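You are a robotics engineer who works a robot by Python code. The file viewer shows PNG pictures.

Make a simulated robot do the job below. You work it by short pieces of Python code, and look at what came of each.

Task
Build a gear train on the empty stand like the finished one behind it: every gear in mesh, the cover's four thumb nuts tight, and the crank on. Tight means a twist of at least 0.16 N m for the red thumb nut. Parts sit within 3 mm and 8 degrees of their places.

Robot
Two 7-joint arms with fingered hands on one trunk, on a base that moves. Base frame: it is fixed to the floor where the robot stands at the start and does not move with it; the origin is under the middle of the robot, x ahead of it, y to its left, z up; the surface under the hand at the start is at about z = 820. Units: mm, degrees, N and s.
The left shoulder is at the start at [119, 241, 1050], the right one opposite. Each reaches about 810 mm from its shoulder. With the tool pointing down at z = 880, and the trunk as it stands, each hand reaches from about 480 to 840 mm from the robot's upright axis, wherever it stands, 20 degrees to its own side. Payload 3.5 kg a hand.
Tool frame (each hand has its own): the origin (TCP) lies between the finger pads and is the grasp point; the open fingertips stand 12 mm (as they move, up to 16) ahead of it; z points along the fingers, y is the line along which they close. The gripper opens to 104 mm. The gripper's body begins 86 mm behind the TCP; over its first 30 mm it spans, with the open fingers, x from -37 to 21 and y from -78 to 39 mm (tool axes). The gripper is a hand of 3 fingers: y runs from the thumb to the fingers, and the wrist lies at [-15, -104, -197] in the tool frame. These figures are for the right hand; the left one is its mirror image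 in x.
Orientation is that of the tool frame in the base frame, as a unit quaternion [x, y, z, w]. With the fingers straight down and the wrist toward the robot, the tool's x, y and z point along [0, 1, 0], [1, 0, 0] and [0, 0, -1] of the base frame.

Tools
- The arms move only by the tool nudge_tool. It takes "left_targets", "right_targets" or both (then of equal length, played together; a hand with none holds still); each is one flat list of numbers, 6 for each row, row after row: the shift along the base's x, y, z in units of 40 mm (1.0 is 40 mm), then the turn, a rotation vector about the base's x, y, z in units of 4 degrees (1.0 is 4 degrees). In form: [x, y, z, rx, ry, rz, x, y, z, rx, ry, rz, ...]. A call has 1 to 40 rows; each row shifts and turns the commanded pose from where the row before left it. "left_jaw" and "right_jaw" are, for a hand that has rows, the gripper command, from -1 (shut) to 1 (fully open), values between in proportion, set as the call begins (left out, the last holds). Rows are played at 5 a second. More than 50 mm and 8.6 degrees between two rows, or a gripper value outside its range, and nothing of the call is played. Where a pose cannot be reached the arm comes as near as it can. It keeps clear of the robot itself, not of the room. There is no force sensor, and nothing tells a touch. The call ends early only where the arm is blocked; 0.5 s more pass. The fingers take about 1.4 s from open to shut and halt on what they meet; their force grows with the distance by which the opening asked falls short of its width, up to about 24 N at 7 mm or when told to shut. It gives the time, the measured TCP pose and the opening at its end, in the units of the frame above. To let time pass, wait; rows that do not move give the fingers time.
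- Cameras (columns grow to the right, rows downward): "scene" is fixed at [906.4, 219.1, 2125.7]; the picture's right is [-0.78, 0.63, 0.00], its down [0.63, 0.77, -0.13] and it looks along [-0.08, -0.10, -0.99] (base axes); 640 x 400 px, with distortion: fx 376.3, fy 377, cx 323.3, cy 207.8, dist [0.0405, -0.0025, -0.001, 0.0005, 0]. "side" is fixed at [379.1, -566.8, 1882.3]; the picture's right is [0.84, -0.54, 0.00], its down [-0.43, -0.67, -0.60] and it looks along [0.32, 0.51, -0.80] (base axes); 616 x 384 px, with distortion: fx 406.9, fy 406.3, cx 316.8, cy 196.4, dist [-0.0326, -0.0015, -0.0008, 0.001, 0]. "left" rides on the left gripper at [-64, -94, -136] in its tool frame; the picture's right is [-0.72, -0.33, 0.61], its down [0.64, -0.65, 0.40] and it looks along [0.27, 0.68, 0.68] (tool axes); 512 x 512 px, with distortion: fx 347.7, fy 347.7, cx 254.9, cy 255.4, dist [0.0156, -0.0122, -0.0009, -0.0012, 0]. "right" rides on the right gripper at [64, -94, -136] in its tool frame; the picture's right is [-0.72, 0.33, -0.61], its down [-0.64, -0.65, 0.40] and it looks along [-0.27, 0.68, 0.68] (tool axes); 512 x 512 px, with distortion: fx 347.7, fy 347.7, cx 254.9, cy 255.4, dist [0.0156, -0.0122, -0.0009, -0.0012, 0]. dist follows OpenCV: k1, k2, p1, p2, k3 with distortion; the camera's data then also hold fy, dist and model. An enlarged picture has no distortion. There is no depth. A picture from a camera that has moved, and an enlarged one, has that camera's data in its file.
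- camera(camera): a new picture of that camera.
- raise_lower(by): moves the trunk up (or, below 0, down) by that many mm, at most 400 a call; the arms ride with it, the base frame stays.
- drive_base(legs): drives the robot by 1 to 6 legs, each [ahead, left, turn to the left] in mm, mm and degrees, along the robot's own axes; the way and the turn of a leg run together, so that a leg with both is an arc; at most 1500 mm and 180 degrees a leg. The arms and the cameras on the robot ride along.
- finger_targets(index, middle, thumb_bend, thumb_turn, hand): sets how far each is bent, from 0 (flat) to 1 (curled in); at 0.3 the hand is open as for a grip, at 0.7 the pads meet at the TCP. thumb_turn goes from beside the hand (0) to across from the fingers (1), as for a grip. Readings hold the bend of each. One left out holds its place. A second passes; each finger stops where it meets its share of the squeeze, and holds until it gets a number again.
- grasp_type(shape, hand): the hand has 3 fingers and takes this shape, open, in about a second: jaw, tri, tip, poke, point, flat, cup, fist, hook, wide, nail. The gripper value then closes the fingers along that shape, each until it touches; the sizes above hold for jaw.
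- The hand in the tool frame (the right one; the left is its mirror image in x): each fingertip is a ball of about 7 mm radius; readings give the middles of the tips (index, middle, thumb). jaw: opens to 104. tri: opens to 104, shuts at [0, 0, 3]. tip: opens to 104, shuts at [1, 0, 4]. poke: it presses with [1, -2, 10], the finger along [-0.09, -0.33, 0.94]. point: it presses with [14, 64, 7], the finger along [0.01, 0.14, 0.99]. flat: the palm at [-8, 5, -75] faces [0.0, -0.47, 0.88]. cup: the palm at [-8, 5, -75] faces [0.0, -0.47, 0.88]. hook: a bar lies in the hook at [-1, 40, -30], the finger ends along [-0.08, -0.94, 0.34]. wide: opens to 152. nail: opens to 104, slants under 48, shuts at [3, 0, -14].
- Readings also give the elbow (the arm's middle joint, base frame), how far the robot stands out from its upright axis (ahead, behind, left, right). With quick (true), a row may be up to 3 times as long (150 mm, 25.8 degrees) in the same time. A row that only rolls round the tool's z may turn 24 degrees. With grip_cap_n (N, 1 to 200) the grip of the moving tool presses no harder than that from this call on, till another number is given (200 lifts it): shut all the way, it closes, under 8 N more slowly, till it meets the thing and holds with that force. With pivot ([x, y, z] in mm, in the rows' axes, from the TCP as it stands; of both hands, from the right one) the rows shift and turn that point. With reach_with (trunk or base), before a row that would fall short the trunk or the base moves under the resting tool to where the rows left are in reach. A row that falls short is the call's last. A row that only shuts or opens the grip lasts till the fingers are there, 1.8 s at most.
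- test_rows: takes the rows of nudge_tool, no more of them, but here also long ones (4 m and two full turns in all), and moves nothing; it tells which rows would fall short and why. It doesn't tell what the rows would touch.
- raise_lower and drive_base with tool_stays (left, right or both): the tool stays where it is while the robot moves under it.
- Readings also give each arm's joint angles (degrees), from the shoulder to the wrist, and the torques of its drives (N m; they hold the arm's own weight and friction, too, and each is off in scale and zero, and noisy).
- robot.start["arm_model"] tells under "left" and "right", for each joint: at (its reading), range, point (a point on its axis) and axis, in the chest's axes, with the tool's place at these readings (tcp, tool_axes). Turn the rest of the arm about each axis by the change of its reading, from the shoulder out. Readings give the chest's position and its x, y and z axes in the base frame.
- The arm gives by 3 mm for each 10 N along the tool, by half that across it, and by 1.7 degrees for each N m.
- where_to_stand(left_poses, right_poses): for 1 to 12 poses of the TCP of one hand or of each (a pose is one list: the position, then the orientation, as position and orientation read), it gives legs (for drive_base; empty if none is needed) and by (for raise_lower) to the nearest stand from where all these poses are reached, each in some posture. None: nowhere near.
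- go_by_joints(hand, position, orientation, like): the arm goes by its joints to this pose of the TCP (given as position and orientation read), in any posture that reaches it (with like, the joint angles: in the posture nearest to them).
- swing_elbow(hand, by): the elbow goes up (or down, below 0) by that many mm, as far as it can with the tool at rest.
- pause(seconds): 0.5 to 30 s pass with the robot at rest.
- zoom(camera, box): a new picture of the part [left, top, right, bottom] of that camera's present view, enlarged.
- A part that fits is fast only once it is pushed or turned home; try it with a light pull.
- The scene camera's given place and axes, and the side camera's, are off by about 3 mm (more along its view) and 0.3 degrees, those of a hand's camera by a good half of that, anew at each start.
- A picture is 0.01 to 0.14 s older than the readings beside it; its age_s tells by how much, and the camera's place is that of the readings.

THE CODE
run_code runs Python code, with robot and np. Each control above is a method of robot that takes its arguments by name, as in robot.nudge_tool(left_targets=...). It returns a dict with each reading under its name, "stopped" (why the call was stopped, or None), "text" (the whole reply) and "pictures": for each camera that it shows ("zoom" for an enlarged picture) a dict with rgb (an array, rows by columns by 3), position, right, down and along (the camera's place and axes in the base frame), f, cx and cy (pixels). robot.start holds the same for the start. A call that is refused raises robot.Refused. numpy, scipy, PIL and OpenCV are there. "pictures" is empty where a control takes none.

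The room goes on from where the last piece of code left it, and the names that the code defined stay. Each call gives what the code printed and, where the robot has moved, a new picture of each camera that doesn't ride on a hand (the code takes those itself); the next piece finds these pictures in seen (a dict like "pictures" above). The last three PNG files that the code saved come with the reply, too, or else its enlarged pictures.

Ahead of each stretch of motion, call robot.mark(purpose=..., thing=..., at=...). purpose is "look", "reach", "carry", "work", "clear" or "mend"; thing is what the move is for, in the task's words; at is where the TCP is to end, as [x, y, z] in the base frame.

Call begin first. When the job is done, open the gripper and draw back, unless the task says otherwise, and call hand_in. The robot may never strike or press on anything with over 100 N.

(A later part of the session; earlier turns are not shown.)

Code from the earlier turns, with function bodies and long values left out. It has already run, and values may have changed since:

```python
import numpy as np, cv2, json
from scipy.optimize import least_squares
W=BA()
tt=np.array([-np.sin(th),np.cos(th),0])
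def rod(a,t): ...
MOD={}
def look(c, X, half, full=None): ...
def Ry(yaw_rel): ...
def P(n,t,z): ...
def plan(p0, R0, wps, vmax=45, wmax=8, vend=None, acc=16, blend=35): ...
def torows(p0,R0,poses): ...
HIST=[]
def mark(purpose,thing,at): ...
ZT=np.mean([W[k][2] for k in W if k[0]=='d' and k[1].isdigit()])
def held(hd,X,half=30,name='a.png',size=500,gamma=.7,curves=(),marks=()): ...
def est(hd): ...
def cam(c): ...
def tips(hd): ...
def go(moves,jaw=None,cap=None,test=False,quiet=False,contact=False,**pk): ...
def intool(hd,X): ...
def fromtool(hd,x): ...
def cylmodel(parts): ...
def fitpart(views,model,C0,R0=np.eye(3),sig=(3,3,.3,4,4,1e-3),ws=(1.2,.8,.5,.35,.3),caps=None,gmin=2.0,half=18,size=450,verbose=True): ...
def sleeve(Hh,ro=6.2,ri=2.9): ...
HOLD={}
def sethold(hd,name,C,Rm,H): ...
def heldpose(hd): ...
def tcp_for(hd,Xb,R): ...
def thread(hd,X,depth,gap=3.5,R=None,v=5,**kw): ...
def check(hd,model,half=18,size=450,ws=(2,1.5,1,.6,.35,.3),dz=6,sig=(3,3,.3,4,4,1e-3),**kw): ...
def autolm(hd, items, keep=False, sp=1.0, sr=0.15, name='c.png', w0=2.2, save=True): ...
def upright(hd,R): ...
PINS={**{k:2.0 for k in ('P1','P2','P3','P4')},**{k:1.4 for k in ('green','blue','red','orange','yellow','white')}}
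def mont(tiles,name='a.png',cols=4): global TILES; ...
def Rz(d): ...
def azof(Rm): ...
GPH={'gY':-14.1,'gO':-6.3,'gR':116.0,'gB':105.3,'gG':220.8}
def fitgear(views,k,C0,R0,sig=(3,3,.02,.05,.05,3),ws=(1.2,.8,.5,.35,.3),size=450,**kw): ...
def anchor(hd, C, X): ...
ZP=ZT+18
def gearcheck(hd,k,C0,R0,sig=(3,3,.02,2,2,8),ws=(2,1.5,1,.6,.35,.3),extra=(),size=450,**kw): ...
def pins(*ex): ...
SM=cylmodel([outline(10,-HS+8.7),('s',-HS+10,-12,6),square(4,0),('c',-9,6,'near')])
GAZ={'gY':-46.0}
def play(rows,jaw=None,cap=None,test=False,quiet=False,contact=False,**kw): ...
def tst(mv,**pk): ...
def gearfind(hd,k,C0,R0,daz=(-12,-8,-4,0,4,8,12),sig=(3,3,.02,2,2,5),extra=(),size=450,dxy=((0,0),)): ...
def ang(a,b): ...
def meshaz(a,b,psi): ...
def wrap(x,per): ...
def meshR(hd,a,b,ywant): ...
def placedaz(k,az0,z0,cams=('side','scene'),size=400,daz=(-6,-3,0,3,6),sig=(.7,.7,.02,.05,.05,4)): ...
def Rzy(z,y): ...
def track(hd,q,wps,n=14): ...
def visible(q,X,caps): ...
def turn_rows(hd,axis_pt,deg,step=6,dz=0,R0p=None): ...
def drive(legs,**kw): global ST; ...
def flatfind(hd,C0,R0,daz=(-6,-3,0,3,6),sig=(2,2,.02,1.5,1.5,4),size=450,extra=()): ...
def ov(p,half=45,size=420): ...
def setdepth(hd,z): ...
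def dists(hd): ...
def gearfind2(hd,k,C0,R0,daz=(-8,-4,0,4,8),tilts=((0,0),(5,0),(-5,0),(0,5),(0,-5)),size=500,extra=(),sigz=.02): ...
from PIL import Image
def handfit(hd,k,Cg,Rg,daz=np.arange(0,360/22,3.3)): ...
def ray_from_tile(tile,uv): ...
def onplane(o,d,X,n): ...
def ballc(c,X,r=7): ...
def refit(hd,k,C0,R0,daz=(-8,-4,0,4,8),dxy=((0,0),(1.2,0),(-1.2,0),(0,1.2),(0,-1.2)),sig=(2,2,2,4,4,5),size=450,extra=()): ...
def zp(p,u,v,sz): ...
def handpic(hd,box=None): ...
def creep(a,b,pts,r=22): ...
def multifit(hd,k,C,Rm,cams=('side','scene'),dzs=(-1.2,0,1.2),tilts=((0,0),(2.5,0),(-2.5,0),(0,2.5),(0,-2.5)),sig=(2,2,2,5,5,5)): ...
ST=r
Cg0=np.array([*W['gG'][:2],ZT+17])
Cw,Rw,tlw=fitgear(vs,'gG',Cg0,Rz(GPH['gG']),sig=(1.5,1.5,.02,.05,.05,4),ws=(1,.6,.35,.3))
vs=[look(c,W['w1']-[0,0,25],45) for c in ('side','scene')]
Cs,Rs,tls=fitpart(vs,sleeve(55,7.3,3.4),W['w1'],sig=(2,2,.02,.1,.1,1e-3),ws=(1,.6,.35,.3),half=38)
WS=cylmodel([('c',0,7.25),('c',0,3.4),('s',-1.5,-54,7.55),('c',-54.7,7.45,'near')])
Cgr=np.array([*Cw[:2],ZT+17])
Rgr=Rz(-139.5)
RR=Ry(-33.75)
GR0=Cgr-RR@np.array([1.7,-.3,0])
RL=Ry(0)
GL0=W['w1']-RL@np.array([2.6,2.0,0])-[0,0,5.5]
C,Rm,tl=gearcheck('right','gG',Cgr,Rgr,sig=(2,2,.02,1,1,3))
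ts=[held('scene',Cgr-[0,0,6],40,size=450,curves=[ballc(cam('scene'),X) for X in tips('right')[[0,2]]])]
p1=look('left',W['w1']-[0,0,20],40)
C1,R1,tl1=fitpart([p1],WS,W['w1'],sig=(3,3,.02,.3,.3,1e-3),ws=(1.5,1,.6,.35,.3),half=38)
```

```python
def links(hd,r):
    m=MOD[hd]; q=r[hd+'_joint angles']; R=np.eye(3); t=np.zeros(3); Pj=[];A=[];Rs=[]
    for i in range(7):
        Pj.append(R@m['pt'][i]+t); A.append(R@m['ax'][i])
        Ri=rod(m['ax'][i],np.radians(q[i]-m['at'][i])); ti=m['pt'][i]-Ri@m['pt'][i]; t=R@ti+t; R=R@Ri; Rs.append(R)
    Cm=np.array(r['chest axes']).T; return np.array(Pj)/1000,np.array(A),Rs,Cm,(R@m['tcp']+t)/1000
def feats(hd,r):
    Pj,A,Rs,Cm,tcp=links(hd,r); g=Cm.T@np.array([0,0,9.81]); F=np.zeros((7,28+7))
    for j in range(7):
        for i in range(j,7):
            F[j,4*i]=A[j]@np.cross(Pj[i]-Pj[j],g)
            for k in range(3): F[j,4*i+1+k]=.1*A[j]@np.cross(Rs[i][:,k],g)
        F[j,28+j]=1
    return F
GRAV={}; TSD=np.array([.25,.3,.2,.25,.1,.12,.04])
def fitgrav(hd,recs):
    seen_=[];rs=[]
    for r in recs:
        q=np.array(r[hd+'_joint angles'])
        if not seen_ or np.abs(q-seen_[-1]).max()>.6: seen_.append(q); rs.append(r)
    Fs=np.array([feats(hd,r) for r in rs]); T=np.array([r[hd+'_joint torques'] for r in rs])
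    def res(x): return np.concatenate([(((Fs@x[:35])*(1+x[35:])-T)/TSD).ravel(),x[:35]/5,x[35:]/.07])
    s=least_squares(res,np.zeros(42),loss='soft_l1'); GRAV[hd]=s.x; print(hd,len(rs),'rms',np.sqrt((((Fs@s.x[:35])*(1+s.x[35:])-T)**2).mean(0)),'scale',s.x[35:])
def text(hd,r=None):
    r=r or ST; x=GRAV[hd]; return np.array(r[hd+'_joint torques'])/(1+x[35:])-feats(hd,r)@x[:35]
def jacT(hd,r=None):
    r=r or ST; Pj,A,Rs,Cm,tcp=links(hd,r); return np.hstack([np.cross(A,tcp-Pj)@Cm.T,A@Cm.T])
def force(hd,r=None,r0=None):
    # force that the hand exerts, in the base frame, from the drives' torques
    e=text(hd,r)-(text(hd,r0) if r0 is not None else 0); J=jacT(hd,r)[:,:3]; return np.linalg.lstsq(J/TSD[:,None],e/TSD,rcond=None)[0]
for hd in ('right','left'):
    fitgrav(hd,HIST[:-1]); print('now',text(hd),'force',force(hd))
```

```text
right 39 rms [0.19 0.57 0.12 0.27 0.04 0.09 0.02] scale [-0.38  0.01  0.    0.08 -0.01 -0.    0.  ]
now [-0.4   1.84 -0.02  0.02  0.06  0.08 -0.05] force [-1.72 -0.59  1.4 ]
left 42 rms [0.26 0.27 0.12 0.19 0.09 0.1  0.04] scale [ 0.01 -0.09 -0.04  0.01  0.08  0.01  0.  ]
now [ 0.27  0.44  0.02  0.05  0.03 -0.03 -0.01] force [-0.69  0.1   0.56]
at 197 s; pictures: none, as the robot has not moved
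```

```python
p,R=est('right'); r0=ST
go({'right':[(p-[0,0,2.0],R,4)]}); print('force',force('right',ST,r0))
play({'right':[np.zeros(6)],'left':[np.zeros(6)]},{'right':6,'left':9.3},8)
print('force',force('right',ST,r0))
C,Rm,tl=gearcheck('right','gG',Cgr,Rgr,sig=(2,2,.02,2,2,4))
ts=[held('scene',Cgr-[0,0,6],32,size=450)]
p1=look('left',W['w1']-[0,0,20],40)
C1,R1,tl1=fitpart([p1],WS,W['w1'],sig=(3,3,.02,3,3,1e-3),ws=(2,1.5,1,.6,.35,.3),half=38); print(intool('left',C1))
mont(tl+ts+tl1,'a.png',3)
```

```text
right t=197.0 est [ 891.63 -487.76  821.16] nt [ 667.69 -766.23] yaw -33.7 reading-pred [1.34 0.11 1.48] [-0.23  0.16  0.01] open 32.9 tips [[2.1, 22.0, -13.5], [-9.1, -4.7, -47.1], [2.0, -23.8, -14.9]] 
   q [84.6, 88.7, -75.1, 57.9, 86.1, -47.8, 11.1] tau [3.94, 7.1, 6.3, -0.12, 0.08, 0.79, 0.08] elbow [ 335. -577. 1048.] 
force [ 1.57  0.24 -1.23]
right t=198.7 est [ 891.88 -487.81  821.23] nt [ 667.91 -766.36] yaw -33.7 reading-pred [1.07 0.56 1.64] [-0.03 -0.06  0.01] open 16.9 tips [[2.5, 15.2, -13.3], [-9.2, -3.9, -56.5], [3.1, -17.9, -15.1]] 
   q [84.6, 88.7, -75.1, 57.9, 86.1, -47.8, 11.2] tau [4.22, 8.04, 6.36, -0.07, 0.05, 0.7, 0.06] elbow [ 335. -577. 1048.] 
left t=198.7 est [736.72 469.88 869.37] nt [853.82 185.85] yaw 0.1 reading-pred [0.38 0.98 1.92] [ 0.02 -0.12  0.2 ] open 11.1 tips [[-6.4, 10.5, 3.5], [10.8, 10.5, 3.2], [0.1, -12.6, 2.1]] 
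   q [106.4, 25.1, -87.3, 63.6, 67.3, -62.1, 38.2] tau [15.02, -0.04, 4.97, 0.47, -0.4, 0.69, 0.0] elbow [ 500.  330. 1056.] 
force [-0.07  0.22  0.53]
fit C [ 892.45 -484.85  836.33] shift [ 0.63  1.   -0.  ] rot [ 0.44  0.66 -1.79] axis [ 0.01 -0.01  1.  ] sd [0.09 0.09 0.02 0.51 0.35 0.24] inliers [(125, 316, 0.093)]
   az -141.3 in tool [  2.97  -0.14 -15.11]
fit C [736.92 473.56 874.44] shift [-0.79  0.47  0.  ] rot [-2.46  0.25 -0.  ] axis [0.   0.04 1.  ] sd [0.11 0.13 0.02 0.19 0.16 0.  ] inliers [(139, 229, 0.062)]
[ 3.37  1.47 -5.07]
at 199 s; pictures: scene, side, a.png
```

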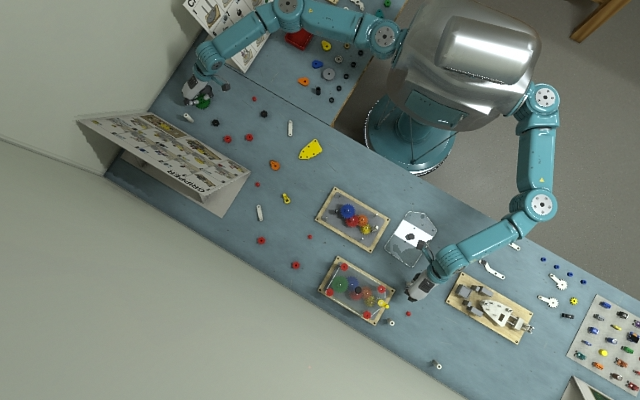

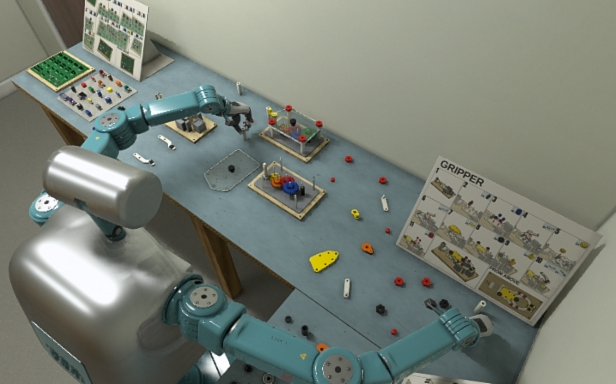

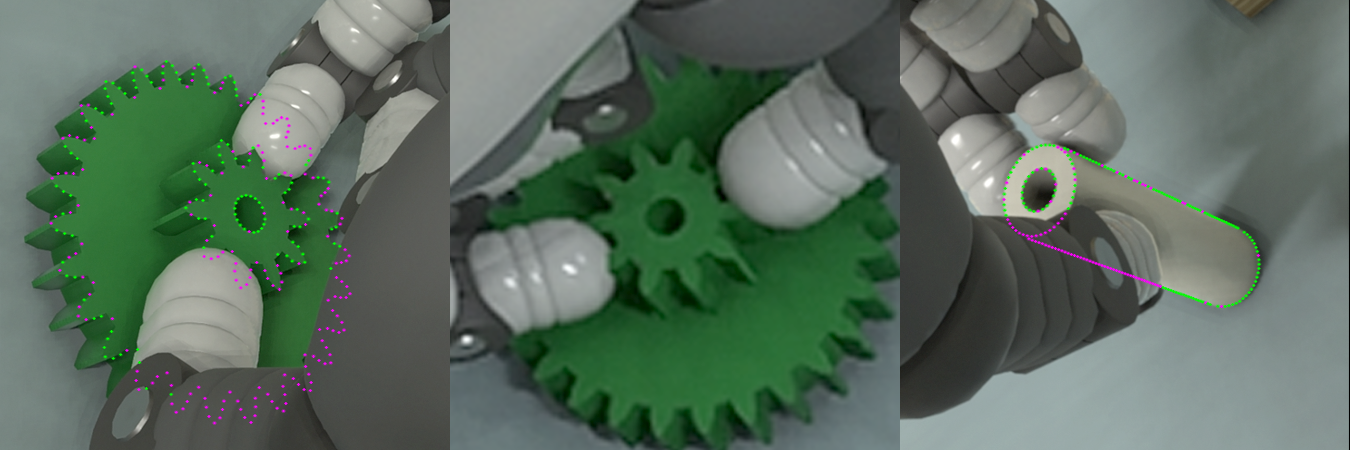

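```python
sethold('right','gG',C,Rm,17); sethold('left','w1',C1,R1,55)
p,R=est('right'); pl,Rl=est('left'); mark('carry','green gear',p+[0,0,12])
go({'right':[(p+[0,0,12],R,5)],'left':[(pl+[0,0,12],Rl,5)]},quiet=True)
g0=handpic('right')
p2=P(655,-690,ZT+26); mark('carry','green gear',p2)
go({'right':[(p+[0,0,24]+tt*6,R,8),(p2,Ry(-22),14)],'left':[(pl+[0,0,98],upright('left',Rl),18)]},acc=8,wmax=5,blend=8)
g1=handpic('right'); Image.fromarray(np.hstack([g0,g1])).save('b.png')
C2,Rm2,tl=multifit('right','gG',*heldpose('right'),cams=('scene',),dzs=(0,1.2)); 
C1,R1,tl1=check('left',WS,half=38,dz=22)
mont(tl+tl1,'a.png',3)
```

```text
in tool: top [  2.97  -0.14 -15.11] bottom [ 3.1  -0.35  1.89]
in tool: top [ 3.37  1.47 -5.07] bottom [ 1.25  0.36 49.88]
right t=202.7 est [ 853.2  -420.4   844.95] nt [ 654.95 -689.73] yaw -22.1 reading-pred [-0.84  1.74 -0.23] [-0.08  0.08 -0.36] open 16.7 tips [[2.8, 15.7, -13.2], [-9.4, -1.8, -58.7], [2.4, -17.8, -14.5]] 
   q [83.8, 98.9, -73.7, 81.8, 85.3, -48.8, 14.7] tau [3.62, 6.72, 7.74, -0.49, 0.09, 0.66, 0.04] elbow [ 286. -580. 1067.] 
left t=202.7 est [736.65 470.04 967.27] nt [853.81 186.01] yaw 0.1 reading-pred [0.08 1.92 0.33] [-0.19 -0.02  0.  ] open 7.9 tips [[-6.4, 10.5, 3.5], [11.0, 9.4, 4.5], [-1.2, -15.5, 2.9]] 
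   q [114.8, 22.2, -83.0, 59.2, 69.9, -71.6, 32.8] tau [15.18, -0.05, 4.6, 0.33, -0.43, 0.72, 0.01] elbow [ 502.  317. 1098.] 
729 [  2.96  -0.34 -15.51] [-0.    0.04 -1.  ] -126.5
540 [  2.98  -0.41 -15.57] [ 0.01  0.03 -1.  ] -127.2
514 [  2.47   0.19 -14.44] [-0.02 -0.06 -1.  ] -129.6
502 [  2.48   0.17 -14.42] [-0.02 -0.06 -1.  ] -129.6
498 [  2.54  -0.17 -14.91] [-0.03 -0.05 -1.  ] -129.3
fit C [736.02 472.04 972.52] shift [-0.81 -1.46  0.03] rot [2.44 0.32 0.  ] axis [ 0.01 -0.04  1.  ] sd [0.2  0.26 0.32 0.19 0.19 0.  ] inliers [(115, 229, 0.057)]
  in tool [ 2.29  0.2  -5.16] was [ 3.37  1.47 -5.07]
at 203 s; pictures: scene, side, b.png, a.png
```

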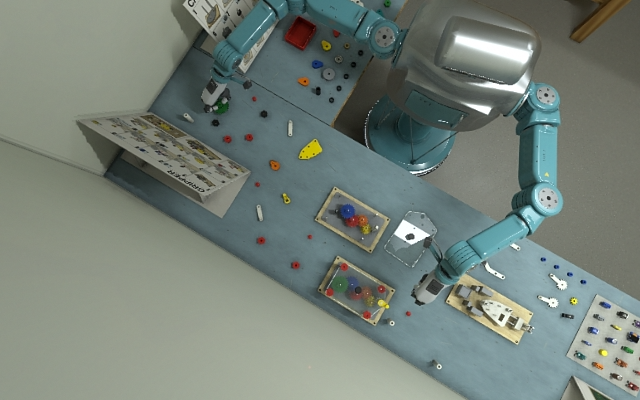

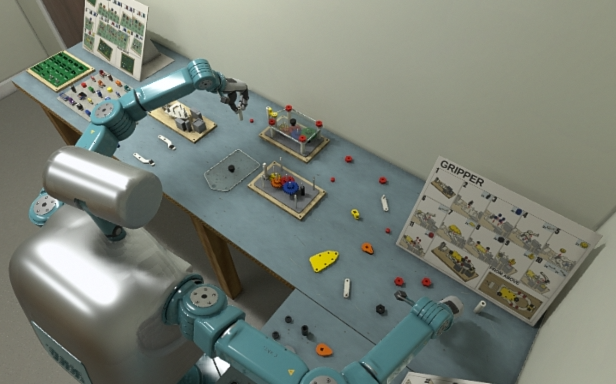

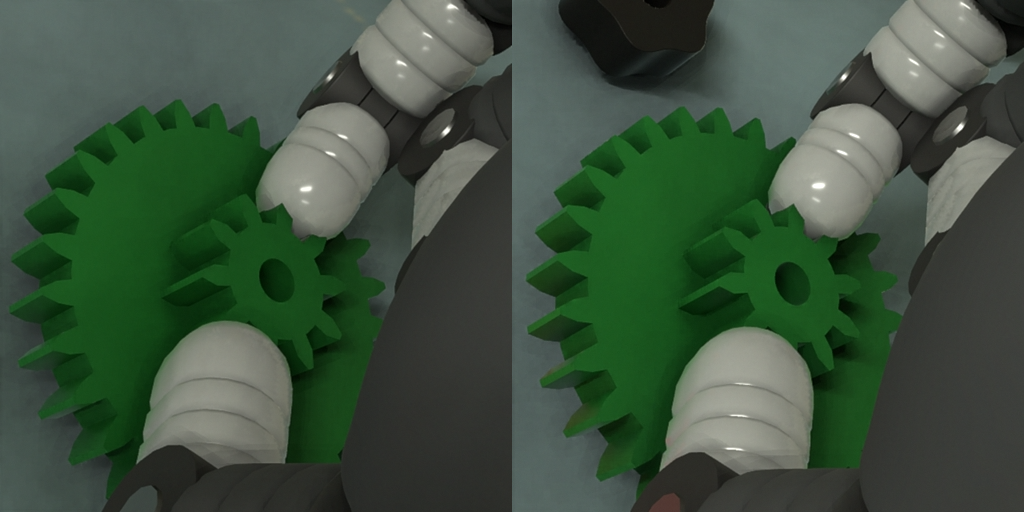

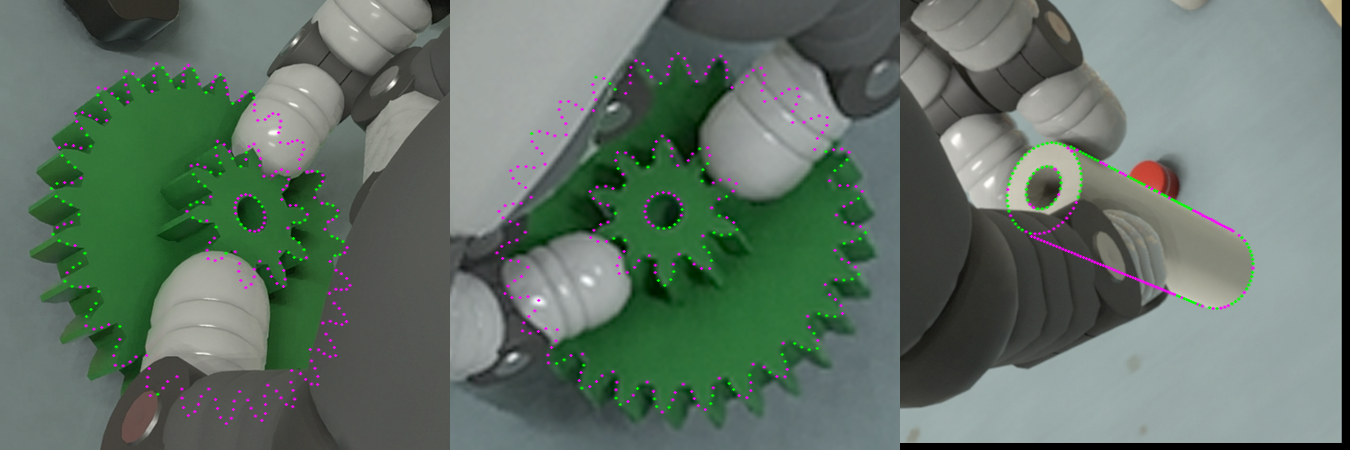

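```python
import time
g2=handpic('right'); l2=handpic('left'); time.sleep(2.5); g3=handpic('right'); l3=handpic('left')
pts=[(45,275),(60,390),(150,115),(215,120),(375,290),(280,283),(240,335),(300,235)]
print(creep(g1,g2,pts)); print(creep(g2,g3,pts))
Image.fromarray(np.vstack([np.hstack([g2,g3]),np.hstack([l2,l3])])).save('a.png')
```

```text
[((45, 275), np.float64(0.2), np.float64(0.0), 1.0), ((60, 390), np.float64(-0.0), np.float64(0.0), 1.0), ((150, 115), np.float64(-0.2), np.float64(0.2), 1.0), ((215, 120), np.float64(-0.0), np.float64(-0.0), 1.0), ((375, 290), np.float64(-0.2), np.float64(-0.2), 1.0), ((280, 283), np.float64(-0.2), np.float64(-0.4), 0.99), ((240, 335), np.float64(-0.2), np.float64(-0.0), 1.0), ((300, 235), np.float64(0.2), np.float64(0.2), 1.0)]
[((45, 275), np.float64(0.0), np.float64(-0.0), 1.0), ((60, 390), np.float64(0.0), np.float64(0.0), 1.0), ((150, 115), np.float64(-0.4), np.float64(0.2), 1.0), ((215, 120), np.float64(0.0), np.float64(0.2), 1.0), ((375, 290), np.float64(-0.2), np.float64(-0.0), 1.0), ((280, 283), np.float64(0.2), np.float64(0.4), 0.99), ((240, 335), np.float64(-0.2), np.float64(-0.2), 1.0), ((300, 235), np.float64(-0.2), np.float64(-0.2), 1.0)]
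at 203 s; pictures: a.png
```

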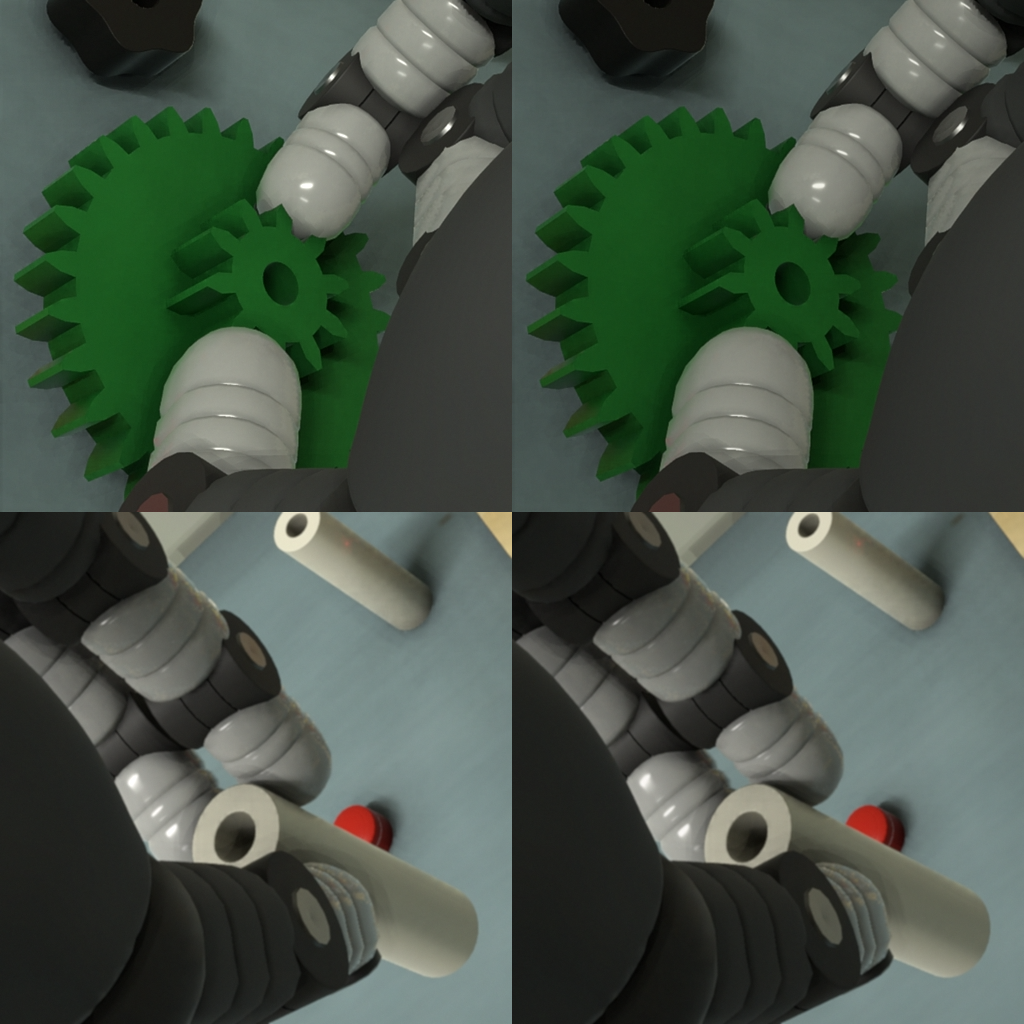

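```python
sethold('right','gG',C2,Rm2,17); sethold('left','w1',C1,R1,55)
p2=P(730,-290,ZT+48); mark('carry','green gear',p2)
go({'right':[(P(665,-560,ZT+36),Ry(0),25),(p2,Ry(38),25)]},vmax=25,acc=9,wmax=5)
g4=handpic('right'); Image.fromarray(np.hstack([g1,g4])).save('b.png'); print(creep(g1,g4,pts))
```

```text
in tool: top [  2.96  -0.34 -15.51] bottom [ 2.97 -0.97  1.48]
in tool: top [ 2.29  0.2  -5.16] bottom [ 2.47 -0.37 49.84]
right t=207.3 est [785.4  -19.34 867.59] nt [ 730.16 -289.99] yaw 38.1 reading-pred [0.15 1.01 2.07] [-0.08  0.14  0.32] open 16.4 tips [[3.3, 15.8, -13.5], [-9.4, -1.8, -58.7], [2.9, -17.4, -14.6]] 
   q [90.1, 67.2, -67.7, 106.0, 83.2, -62.0, 5.0] tau [7.13, 2.21, 7.74, 0.95, 0.08, 0.82, 0.06] elbow [ 437. -532. 1023.] 
[((45, 275), np.float64(-4.8), np.float64(-10.4), 0.34), ((60, 390), np.float64(-7.2), np.float64(-10.4), 0.65), ((150, 115), np.float64(5.4), np.float64(-5.4), 0.94), ((215, 120), np.float64(4.6), np.float64(-1.8), 0.94), ((375, 290), np.float64(-3.4), np.float64(5.4), 0.96), ((280, 283), np.float64(-2.6), np.float64(-1.8), 0.84), ((240, 335), np.float64(-6.6), np.float64(-4.6), 0.89), ((300, 235), np.float64(0.4), np.float64(-0.6), 0.84)]
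at 207 s; pictures: scene, side, b.png
```

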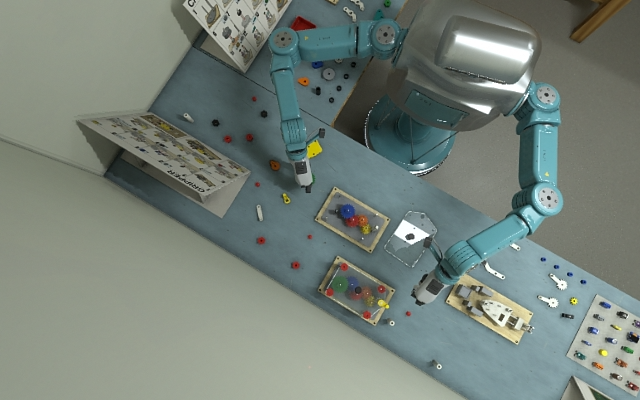

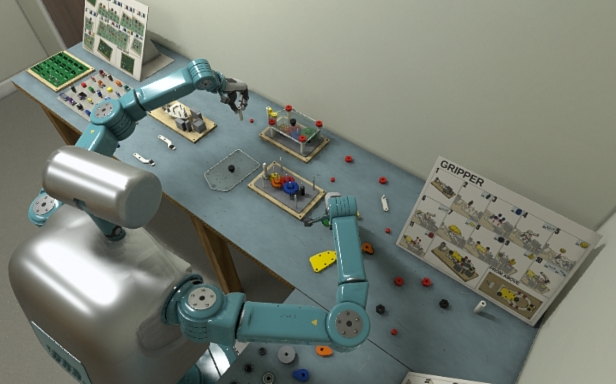

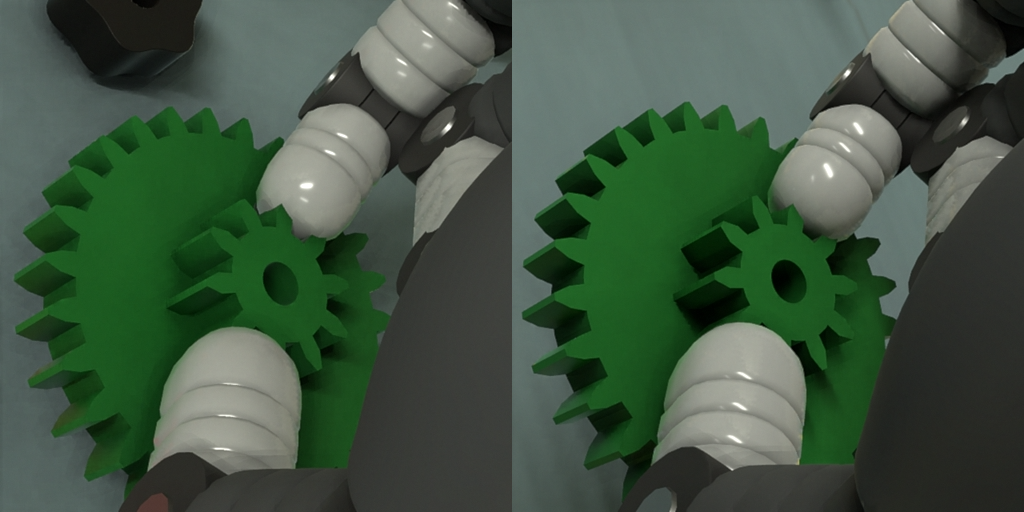

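```python
C,Rm,tl=refit('right','gG',*heldpose('right'),daz=(-3,0,3),sig=(2,2,.02,5,5,5)); sethold('right','gG',C,Rm,17)
RR=meshR('right','gB','gG',52)
A=tcp_for('right',W['green']+[0,0,8],RR); p,R=est('right')
mv={'right':[(P(738,-270,918),Ry(42),22),(A+[0,0,16],RR,22),(A,RR,8)]}
mark('carry','green gear',A)
go(mv,vmax=25,acc=9,blend=14)
g5=handpic('right'); print(creep(g4,g5,pts))
d=autolm('right',pins('green'),sr=.1)
C2,Rm2,tl=multifit('right','gG',*heldpose('right'))
mont(tl+[held('right',W['green'],50,size=450)],'a.png',2)
```

```text
[592, 592, 589, 585, 584]
fit C [782.53 -18.06 883.1 ] shift [-0.01  0.02 -0.  ] rot [-0.01 -0.06 -0.09] axis [0.03 0.02 1.  ] sd [0.11 0.1  0.02 0.44 0.46 0.26] inliers [(116, 316, 0.094)]
in tool [  3.12  -0.43 -15.51] axis [-0.01  0.03 -1.  ]
in tool: top [  3.12  -0.43 -15.51] bottom [ 3.3  -0.92  1.49]
yaw for mesh 53.65925367394737
right t=210.2 est [776.96 131.14 905.05] nt [ 774.32 -145.88] yaw 53.7 reading-pred [-1.5   2.8  -0.05] [0.23 0.35 0.11] open 16.3 tips [[3.3, 15.8, -13.5], [-9.4, -1.8, -58.7], [1.9, -17.9, -14.9]] 
   q [99.7, 42.1, -70.6, 89.9, 86.0, -66.2, -2.1] tau [9.82, 0.91, 7.65, 1.77, 0.08, 0.86, 0.11] elbow [ 528. -437. 1029.] 
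[((45, 275), np.float64(-1.2), np.float64(5.6), 0.83), ((60, 390), np.float64(0.2), np.float64(7.4), 0.72), ((150, 115), np.float64(-2.6), np.float64(2.2), 0.96), ((215, 120), np.float64(-2.6), np.float64(0.4), 0.97), ((375, 290), np.float64(-0.6), np.float64(-2.6), 0.98), ((280, 283), np.float64(1.2), np.float64(1.4), 0.97), ((240, 335), np.float64(2.4), np.float64(1.8), 1.0), ((300, 235), np.float64(0.2), np.float64(0.4), 0.99)]
pnp right shift [-0.38  0.82 -0.13  0.09  0.08  0.03] sd [0.06 0.07 0.12 0.03 0.04 0.02] res mm 0.71 -> p [776.58 131.96 904.91] yaw 53.74 tilt 1.79
968 [  2.39   0.34 -14.45] [-0.01  0.03 -1.  ] -51.8
944 [  2.22   0.61 -14.07] [-0.02  0.03 -1.  ] -51.6
935 [  2.19   0.68 -14.  ] [-0.01  0.03 -1.  ] -51.6
926 [  2.44   0.25 -14.56] [-0.01  0.03 -1.  ] -51.7
925 [  2.61  -0.05 -14.97] [-0.01  0.03 -1.  ] -51.9
at 210 s; pictures: scene, side, c.png, a.png
```

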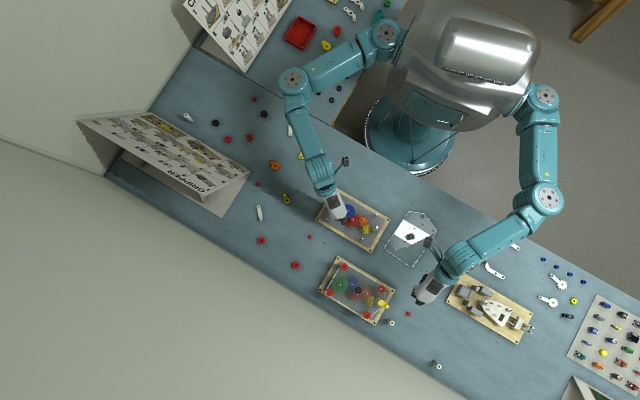

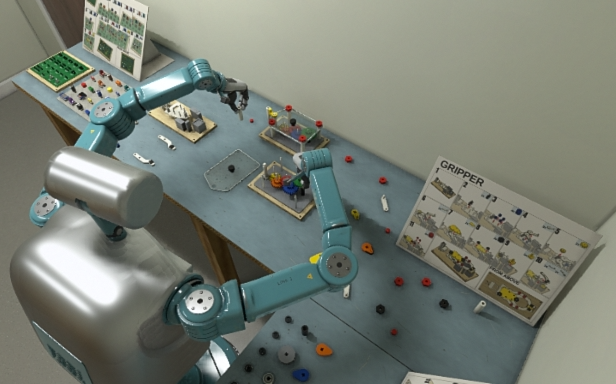

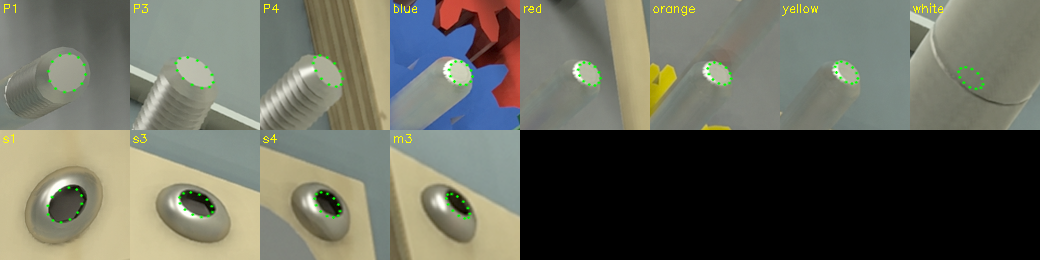

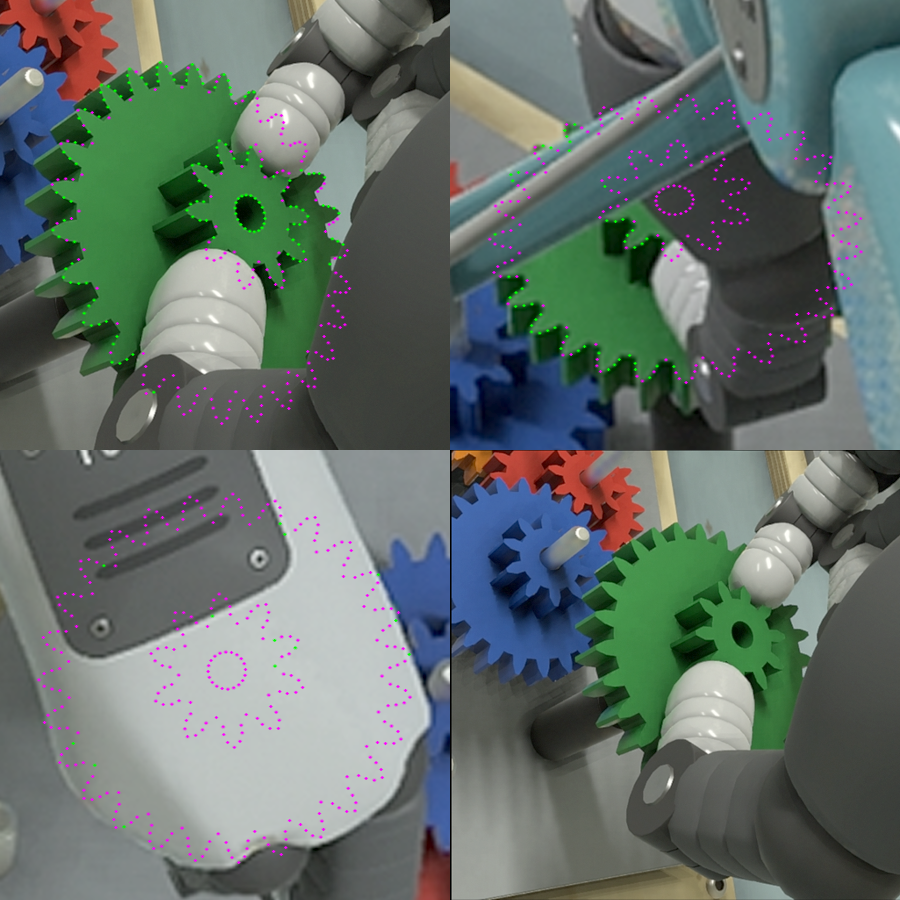

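```python
PINS.pop('white',None)
d=autolm('right',pins('green'),sr=.1)
C2,Rm2,tl=multifit('right','gG',*heldpose('right'),cams=('side',),tilts=((0,0),))
sethold('right','gG',C2,Rm2,17); setdepth('right',-14.85); print(HOLD['right']['c'])
RR=meshR('right','gB','gG',53)
mark('carry','green gear',tcp_for('right',[*W['green'][:2],ZP+37],RR))
thread('right',W['green'],4,gap=3.5,R=RR)
g6=handpic('right'); print(creep(g5,g6,pts))
C,Rm,tl=gearcheck('right','gG',*heldpose('right'),sig=(2,2,.02,4,4,4),ws=(1.2,.8,.5,.3)); print(HOLD['right']['c'])
print('mesh error',wrap(meshaz('gB','gG',GAZ['gB'])-azof(Rm),360/27))
mont(tl+[held('right',W['green']-[0,0,5],50,size=450)],'a.png',2)
```

```text
pnp right shift [-0.01 -0.05 -0.07  0.01  0.    0.  ] sd [0.06 0.07 0.12 0.03 0.04 0.02] res mm 0.33 -> p [776.57 131.91 904.85] yaw 53.74 tilt 1.80
860 [  2.45   0.26 -14.55] [-0.01  0.03 -1.  ] -51.8
831 [  2.5    0.16 -14.68] [-0.01  0.03 -1.  ] -51.8
780 [  2.54   0.09 -14.75] [-0.01  0.03 -1.  ] -51.9
in tool: top [  2.45   0.26 -14.55] bottom [ 2.6  -0.2   2.44]
[  2.6    0.03 -14.85]
yaw for mesh 52.33892625722449
right t=212.0 est [776.75 129.96 894.2 ] nt [ 773.72 -146.92] yaw 52.4 reading-pred [ 0.28 -0.41  1.82] [-0.22 -0.14  0.16] open 16.3 tips [[3.3, 15.8, -13.5], [-9.4, -1.8, -58.7], [2.4, -17.2, -15.1]] 
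   q [98.6, 42.7, -71.2, 91.1, 83.9, -65.1, -0.3] tau [9.91, 1.35, 7.61, 0.97, -0.02, 0.5, 0.03] elbow [ 529. -440. 1027.] 
[((45, 275), np.float64(0.6), np.float64(-10.4), 0.93), ((60, 390), np.float64(-1.0), np.float64(-8.6), 0.75), ((150, 115), np.float64(5.4), np.float64(-9.4), 0.79), ((215, 120), np.float64(1.6), np.float64(-6.8), 0.95), ((375, 290), np.float64(-8.8), np.float64(-0.2), 0.97), ((280, 283), np.float64(1.6), np.float64(-0.6), 0.92), ((240, 335), np.float64(0.6), np.float64(-2.4), 0.99), ((300, 235), np.float64(1.4), np.float64(1.4), 0.92)]
fit C [774.2  130.58 909.02] shift [ 0.18  0.16 -0.  ] rot [ 0.94  3.95 -0.1 ] axis [ 0.07 -0.02  1.  ] sd [0.09 0.09 0.02 0.36 0.42 0.25] inliers [(142, 316, 0.086)]
   az -53.4 in tool [  2.48   0.23 -14.84]
[  2.6    0.03 -14.85]
mesh error 0.1624108104999431
at 212 s; pictures: scene, side, c.png, a.png
```

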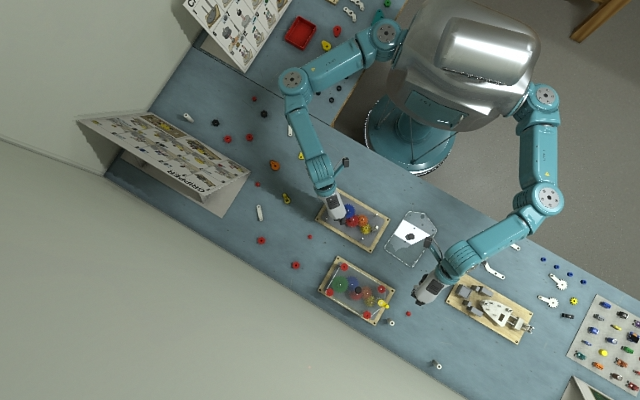

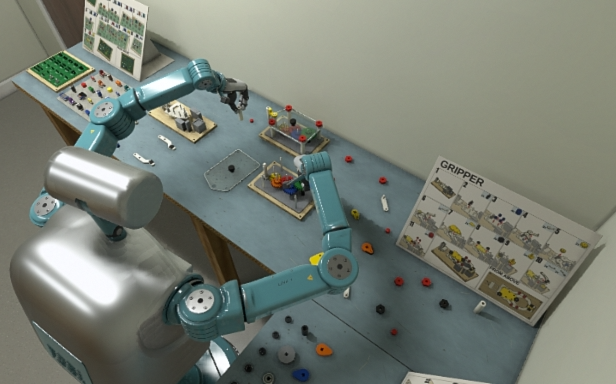

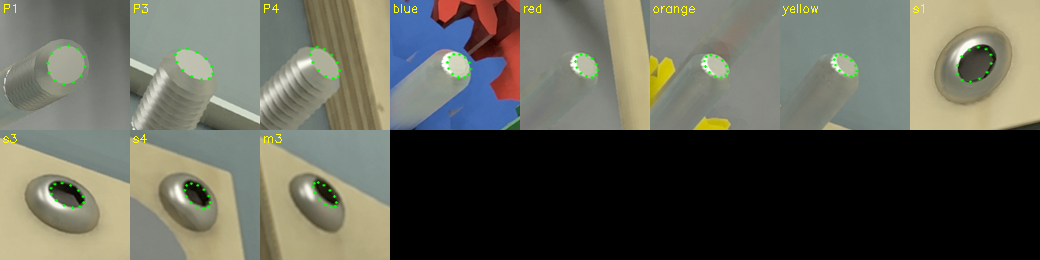

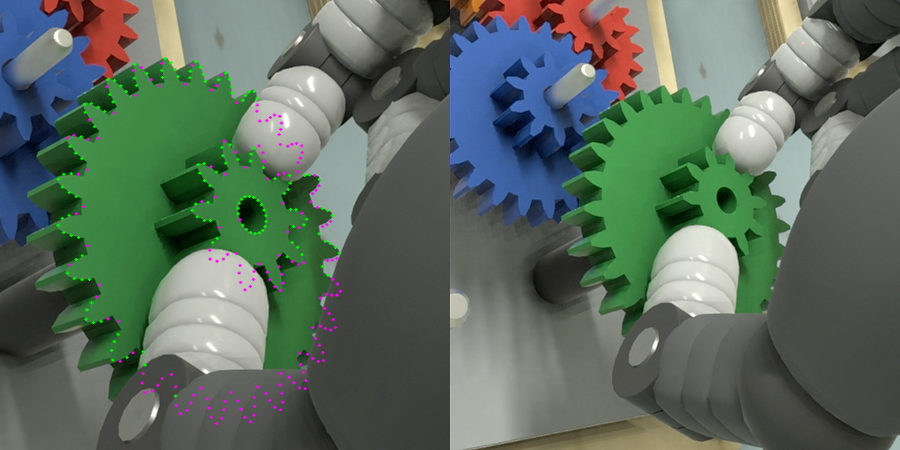

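```python
print(force('right',ST,HIST[-2]))
d=autolm('right',pins('green'),sr=.1)
C2,Rm2,tl=multifit('right','gG',fromtool('right',[2.48,.23,-14.84]),Rm,cams=('side',),tilts=((0,0),))
print('top',C2,'bottom',C2-Rm2[:,2]*17,'axle',W['green'])
mont(tl+[held('side',W['green']-[0,0,5],30,size=450)],'a.png',3)
```

```text
[ 0.3  -1.65  0.27]
pnp right shift [ 1.16 -0.55 -0.42 -0.04 -0.22  0.04] sd [0.05 0.09 0.14 0.03 0.05 0.02] res mm 0.29 -> p [777.9  129.42 893.78] yaw 52.40 tilt 1.74
883 [  2.47   0.27 -14.82] [-0.08  0.03 -1.  ] -53.3
881 [  2.4    0.4  -14.65] [-0.08  0.03 -1.  ] -53.3
838 [  2.51   0.21 -14.89] [-0.08  0.03 -1.  ] -53.3
top [775.32 130.08 908.57] bottom [774.18 130.36 891.61] axle [774.   130.47 896.  ]
at 212 s; pictures: c.png, a.png
```

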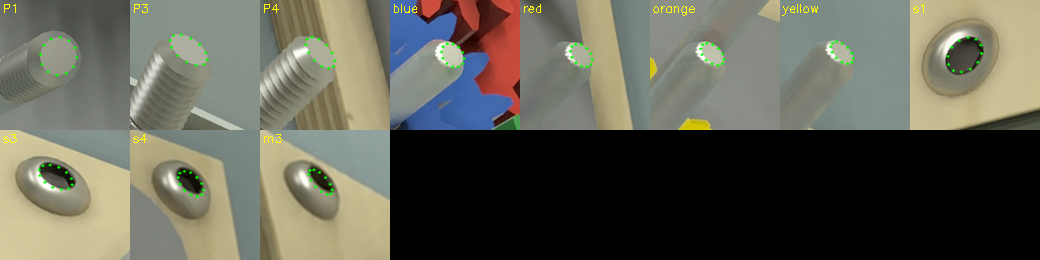

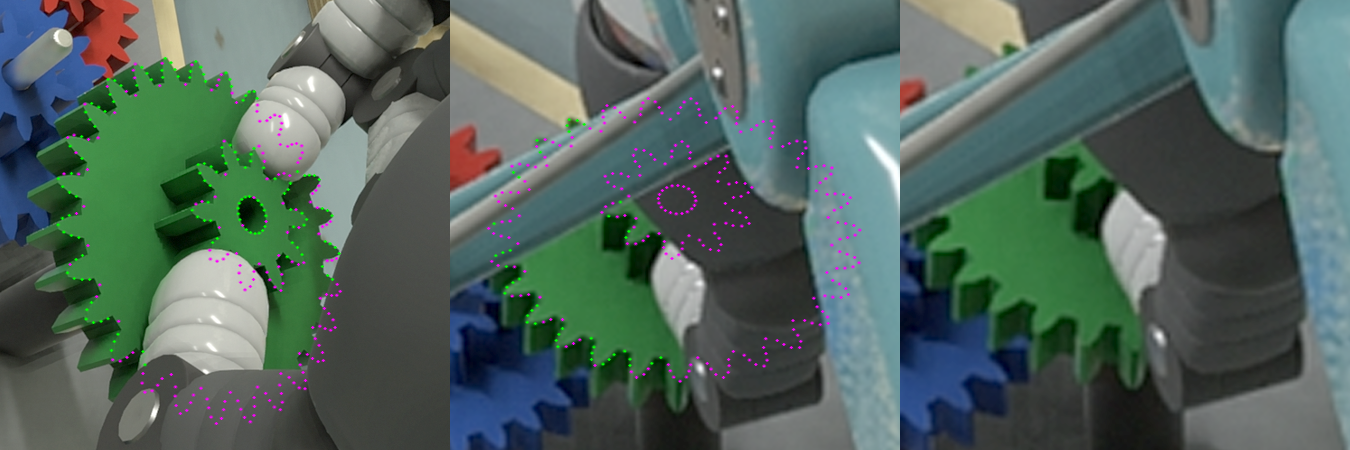

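```python
p,R=est('right'); dxy=np.array([*(W['green']-C2)[:2],0]); zb=C2[2]-17
go({'right':[(p+dxy-[0,0,2],R,3),(p+dxy-[0,0,zb-(ZP+45.8)],R,5)]},blend=0)
d=autolm('right',pins('green'),sr=.1)
C2,Rm2,tl=multifit('right','gG',*heldpose('right'),cams=('side',),dzs=(0,))
print('top',C2,'bottom',C2-Rm2[:,2]*17,'axle',W['green'],Rm2[:,2])
Cb2,Rb2,tlb=gearcheck('right','gB',np.array([*W['blue'][:2],ZP+44]),Rz(GAZ['gB']),sig=(.7,.7,.02,.3,.3,4),ws=(1,.6,.35,.3))
print('mesh error',wrap(meshaz('gB','gG',azof(Rb2))-azof(Rm2),360/27))
mont(tl[:1]+tlb+[held('right',np.array([*(W['green']*.27+W['blue']*.73)[:2],ZP+46]),16,size=450)],'a.png',3)
```

```text
right t=213.1 est [776.6  129.77 885.43] nt [ 773.51 -147.05] yaw 52.4 reading-pred [ 0.01 -0.11  3.55] [ 0.04 -0.06 -0.02] open 16.3 tips [[3.3, 15.8, -13.5], [-9.4, -1.8, -58.7], [2.4, -17.2, -15.1]] 
   q [97.7, 43.0, -71.4, 91.6, 83.2, -64.3, 0.0] tau [9.01, 1.71, 6.82, 1.72, 0.18, 0.07, 0.03] elbow [ 528. -440. 1025.] 
pnp right shift [ 0.66 -0.04  1.31  0.08 -0.13 -0.03] sd [0.05 0.08 0.12 0.03 0.04 0.02] res mm 0.34 -> p [777.25 129.73 886.74] yaw 52.37 tilt 1.89
880 [  2.58   0.24 -15.08] [-0.06  0.04 -1.  ] -52.3
872 [  2.6    0.21 -15.14] [-0.05  0.04 -1.  ] -52.4
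864 [  2.54   0.29 -15.  ] [-0.05  0.04 -1.  ] -52.3
864 [  2.6    0.24 -15.07] [-0.05  0.04 -1.  ] -52.4
862 [  2.55   0.3  -15.  ] [-0.05  0.04 -1.  ] -52.3
top [774.52 130.37 901.78] bottom [773.81 130.42 884.8 ] axle [774.   130.47 896.  ] [ 0.04 -0.    1.  ]
fit C [744.05 153.42 881.33] shift [-0.17 -0.02 -0.  ] rot [-0.61  0.    0.23] axis [0.   0.01 1.  ] sd [0.07 0.1  0.02 0.37 0.26 0.2 ] inliers [(141, 292, 0.096)]
   az 112.5 in tool [38.84 12.53  5.21]
mesh error -1.0017110536238425
at 213 s; pictures: scene, side, c.png, a.png
```

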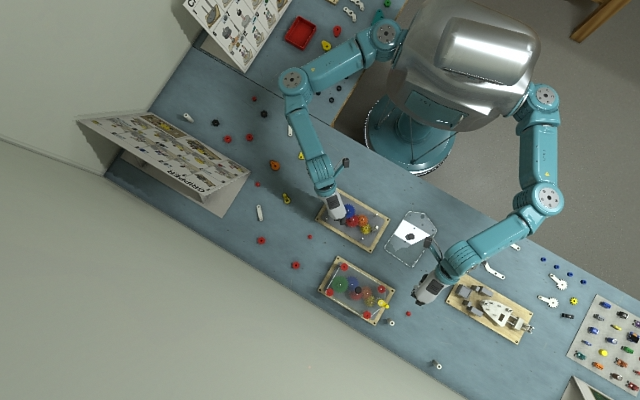

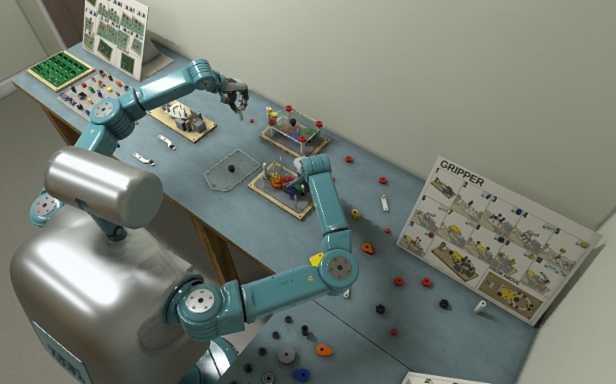

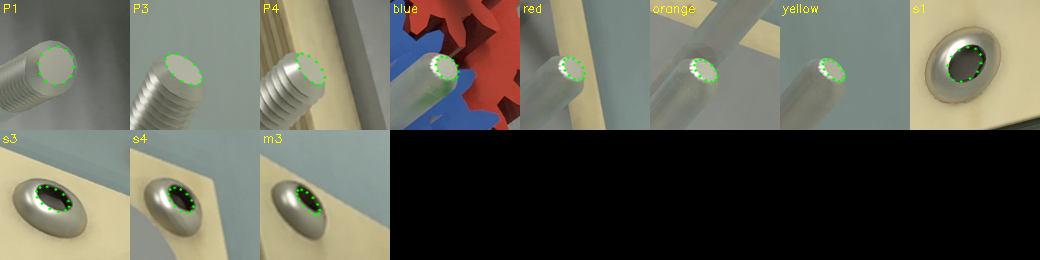

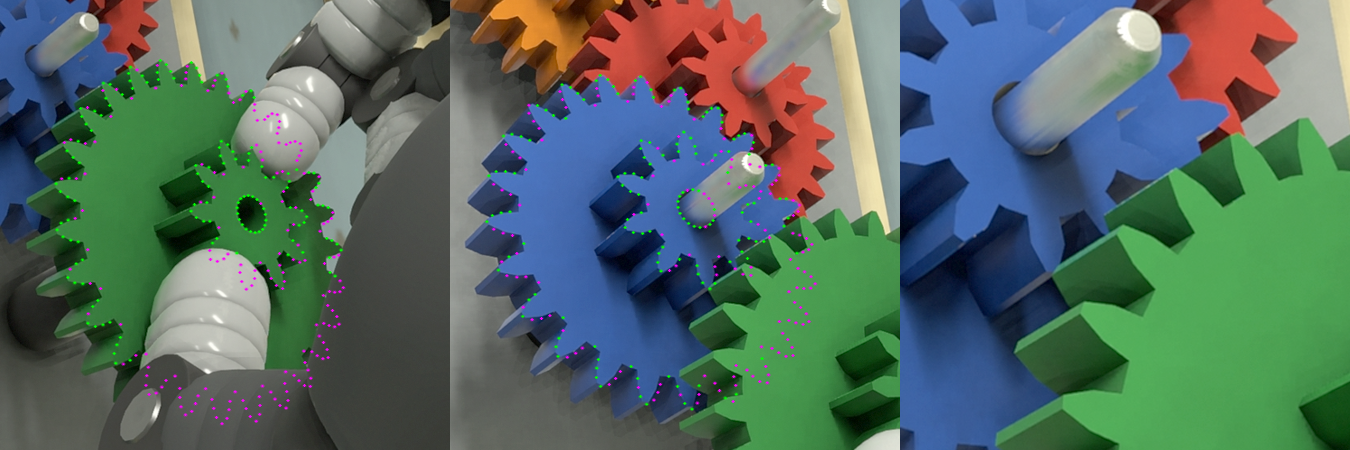

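```python
sethold('right','gG',C2,Rm2,17)
p,R=est('right'); Rn=Rz(-1.0)@upright('right',R)
a=tcp_for('right',[*W['green'][:2],ZP+46],Rn); b=tcp_for('right',[*W['green'][:2],ZP+41],Rn)
poses=plan(p,R,[(a,Rn,2)])+[(a,Rn)]+plan(a,Rn,[(b,Rn,2.5)])
r0=HIST[-3]
play({'right':torows(p,R,poses)}); print('force',force('right',ST,r0))
d=autolm('right',pins('green'),sr=.1,save=False)
C2,Rm2,tl=multifit('right','gG',*heldpose('right'),cams=('side',),dzs=(0,))
print('top',C2,'bottom',C2-Rm2[:,2]*17,'ZP+44',ZP+44,Rm2[:,2])
print('mesh error',wrap(meshaz('gB','gG',azof(Rb2))-azof(Rm2),360/27))
mont(tl[:1]+[held('right',np.array([*(W['green']*.27+W['blue']*.73)[:2],ZP+44]),16,size=450)],'a.png',3)
```

```text
in tool: top [  2.58   0.24 -15.08] bottom [ 3.52 -0.43  1.88]
right t=216.0 est [777.39 129.73 880.36] nt [ 774.24 -147.36] yaw 51.4 reading-pred [ 0.65  0.87 -0.01] [-0.22 -0.02 -0.06] open 15.6 tips [[3.3, 15.8, -13.5], [-9.4, -1.8, -58.7], [2.4, -17.2, -15.1]] 
   q [97.1, 43.6, -72.2, 94.3, 78.9, -63.0, 3.0] tau [9.01, 1.35, 6.96, 1.56, 0.12, 0.16, 0.05] elbow [ 526. -443. 1021.] 
force [-1.01 -2.16 -1.3 ]
pnp right shift [ 0.06 -0.03 -0.89 -0.01 -0.11 -0.08] sd [0.05 0.07 0.11 0.03 0.05 0.02] res mm 0.36 -> p [777.45 129.71 879.47] yaw 51.37 tilt 3.99
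759 [  2.57   0.29 -15.12] [-0.07  0.04 -1.  ] -53.8
725 [  2.56   0.28 -15.14] [-0.07  0.04 -1.  ] -53.7
725 [  2.55   0.3  -15.09] [-0.07  0.04 -1.  ] -53.6
721 [  2.53   0.33 -15.04] [-0.08  0.04 -1.  ] -53.6
695 [  2.55   0.31 -15.06] [-0.08  0.04 -1.  ] -53.6
top [774.09 130.5  894.42] bottom [773.89 130.6  877.42] ZP+44 881.3287269941368 [ 0.01 -0.01  1.  ]
mesh error 0.48547420255803164
at 216 s; pictures: scene, side, a.png
```

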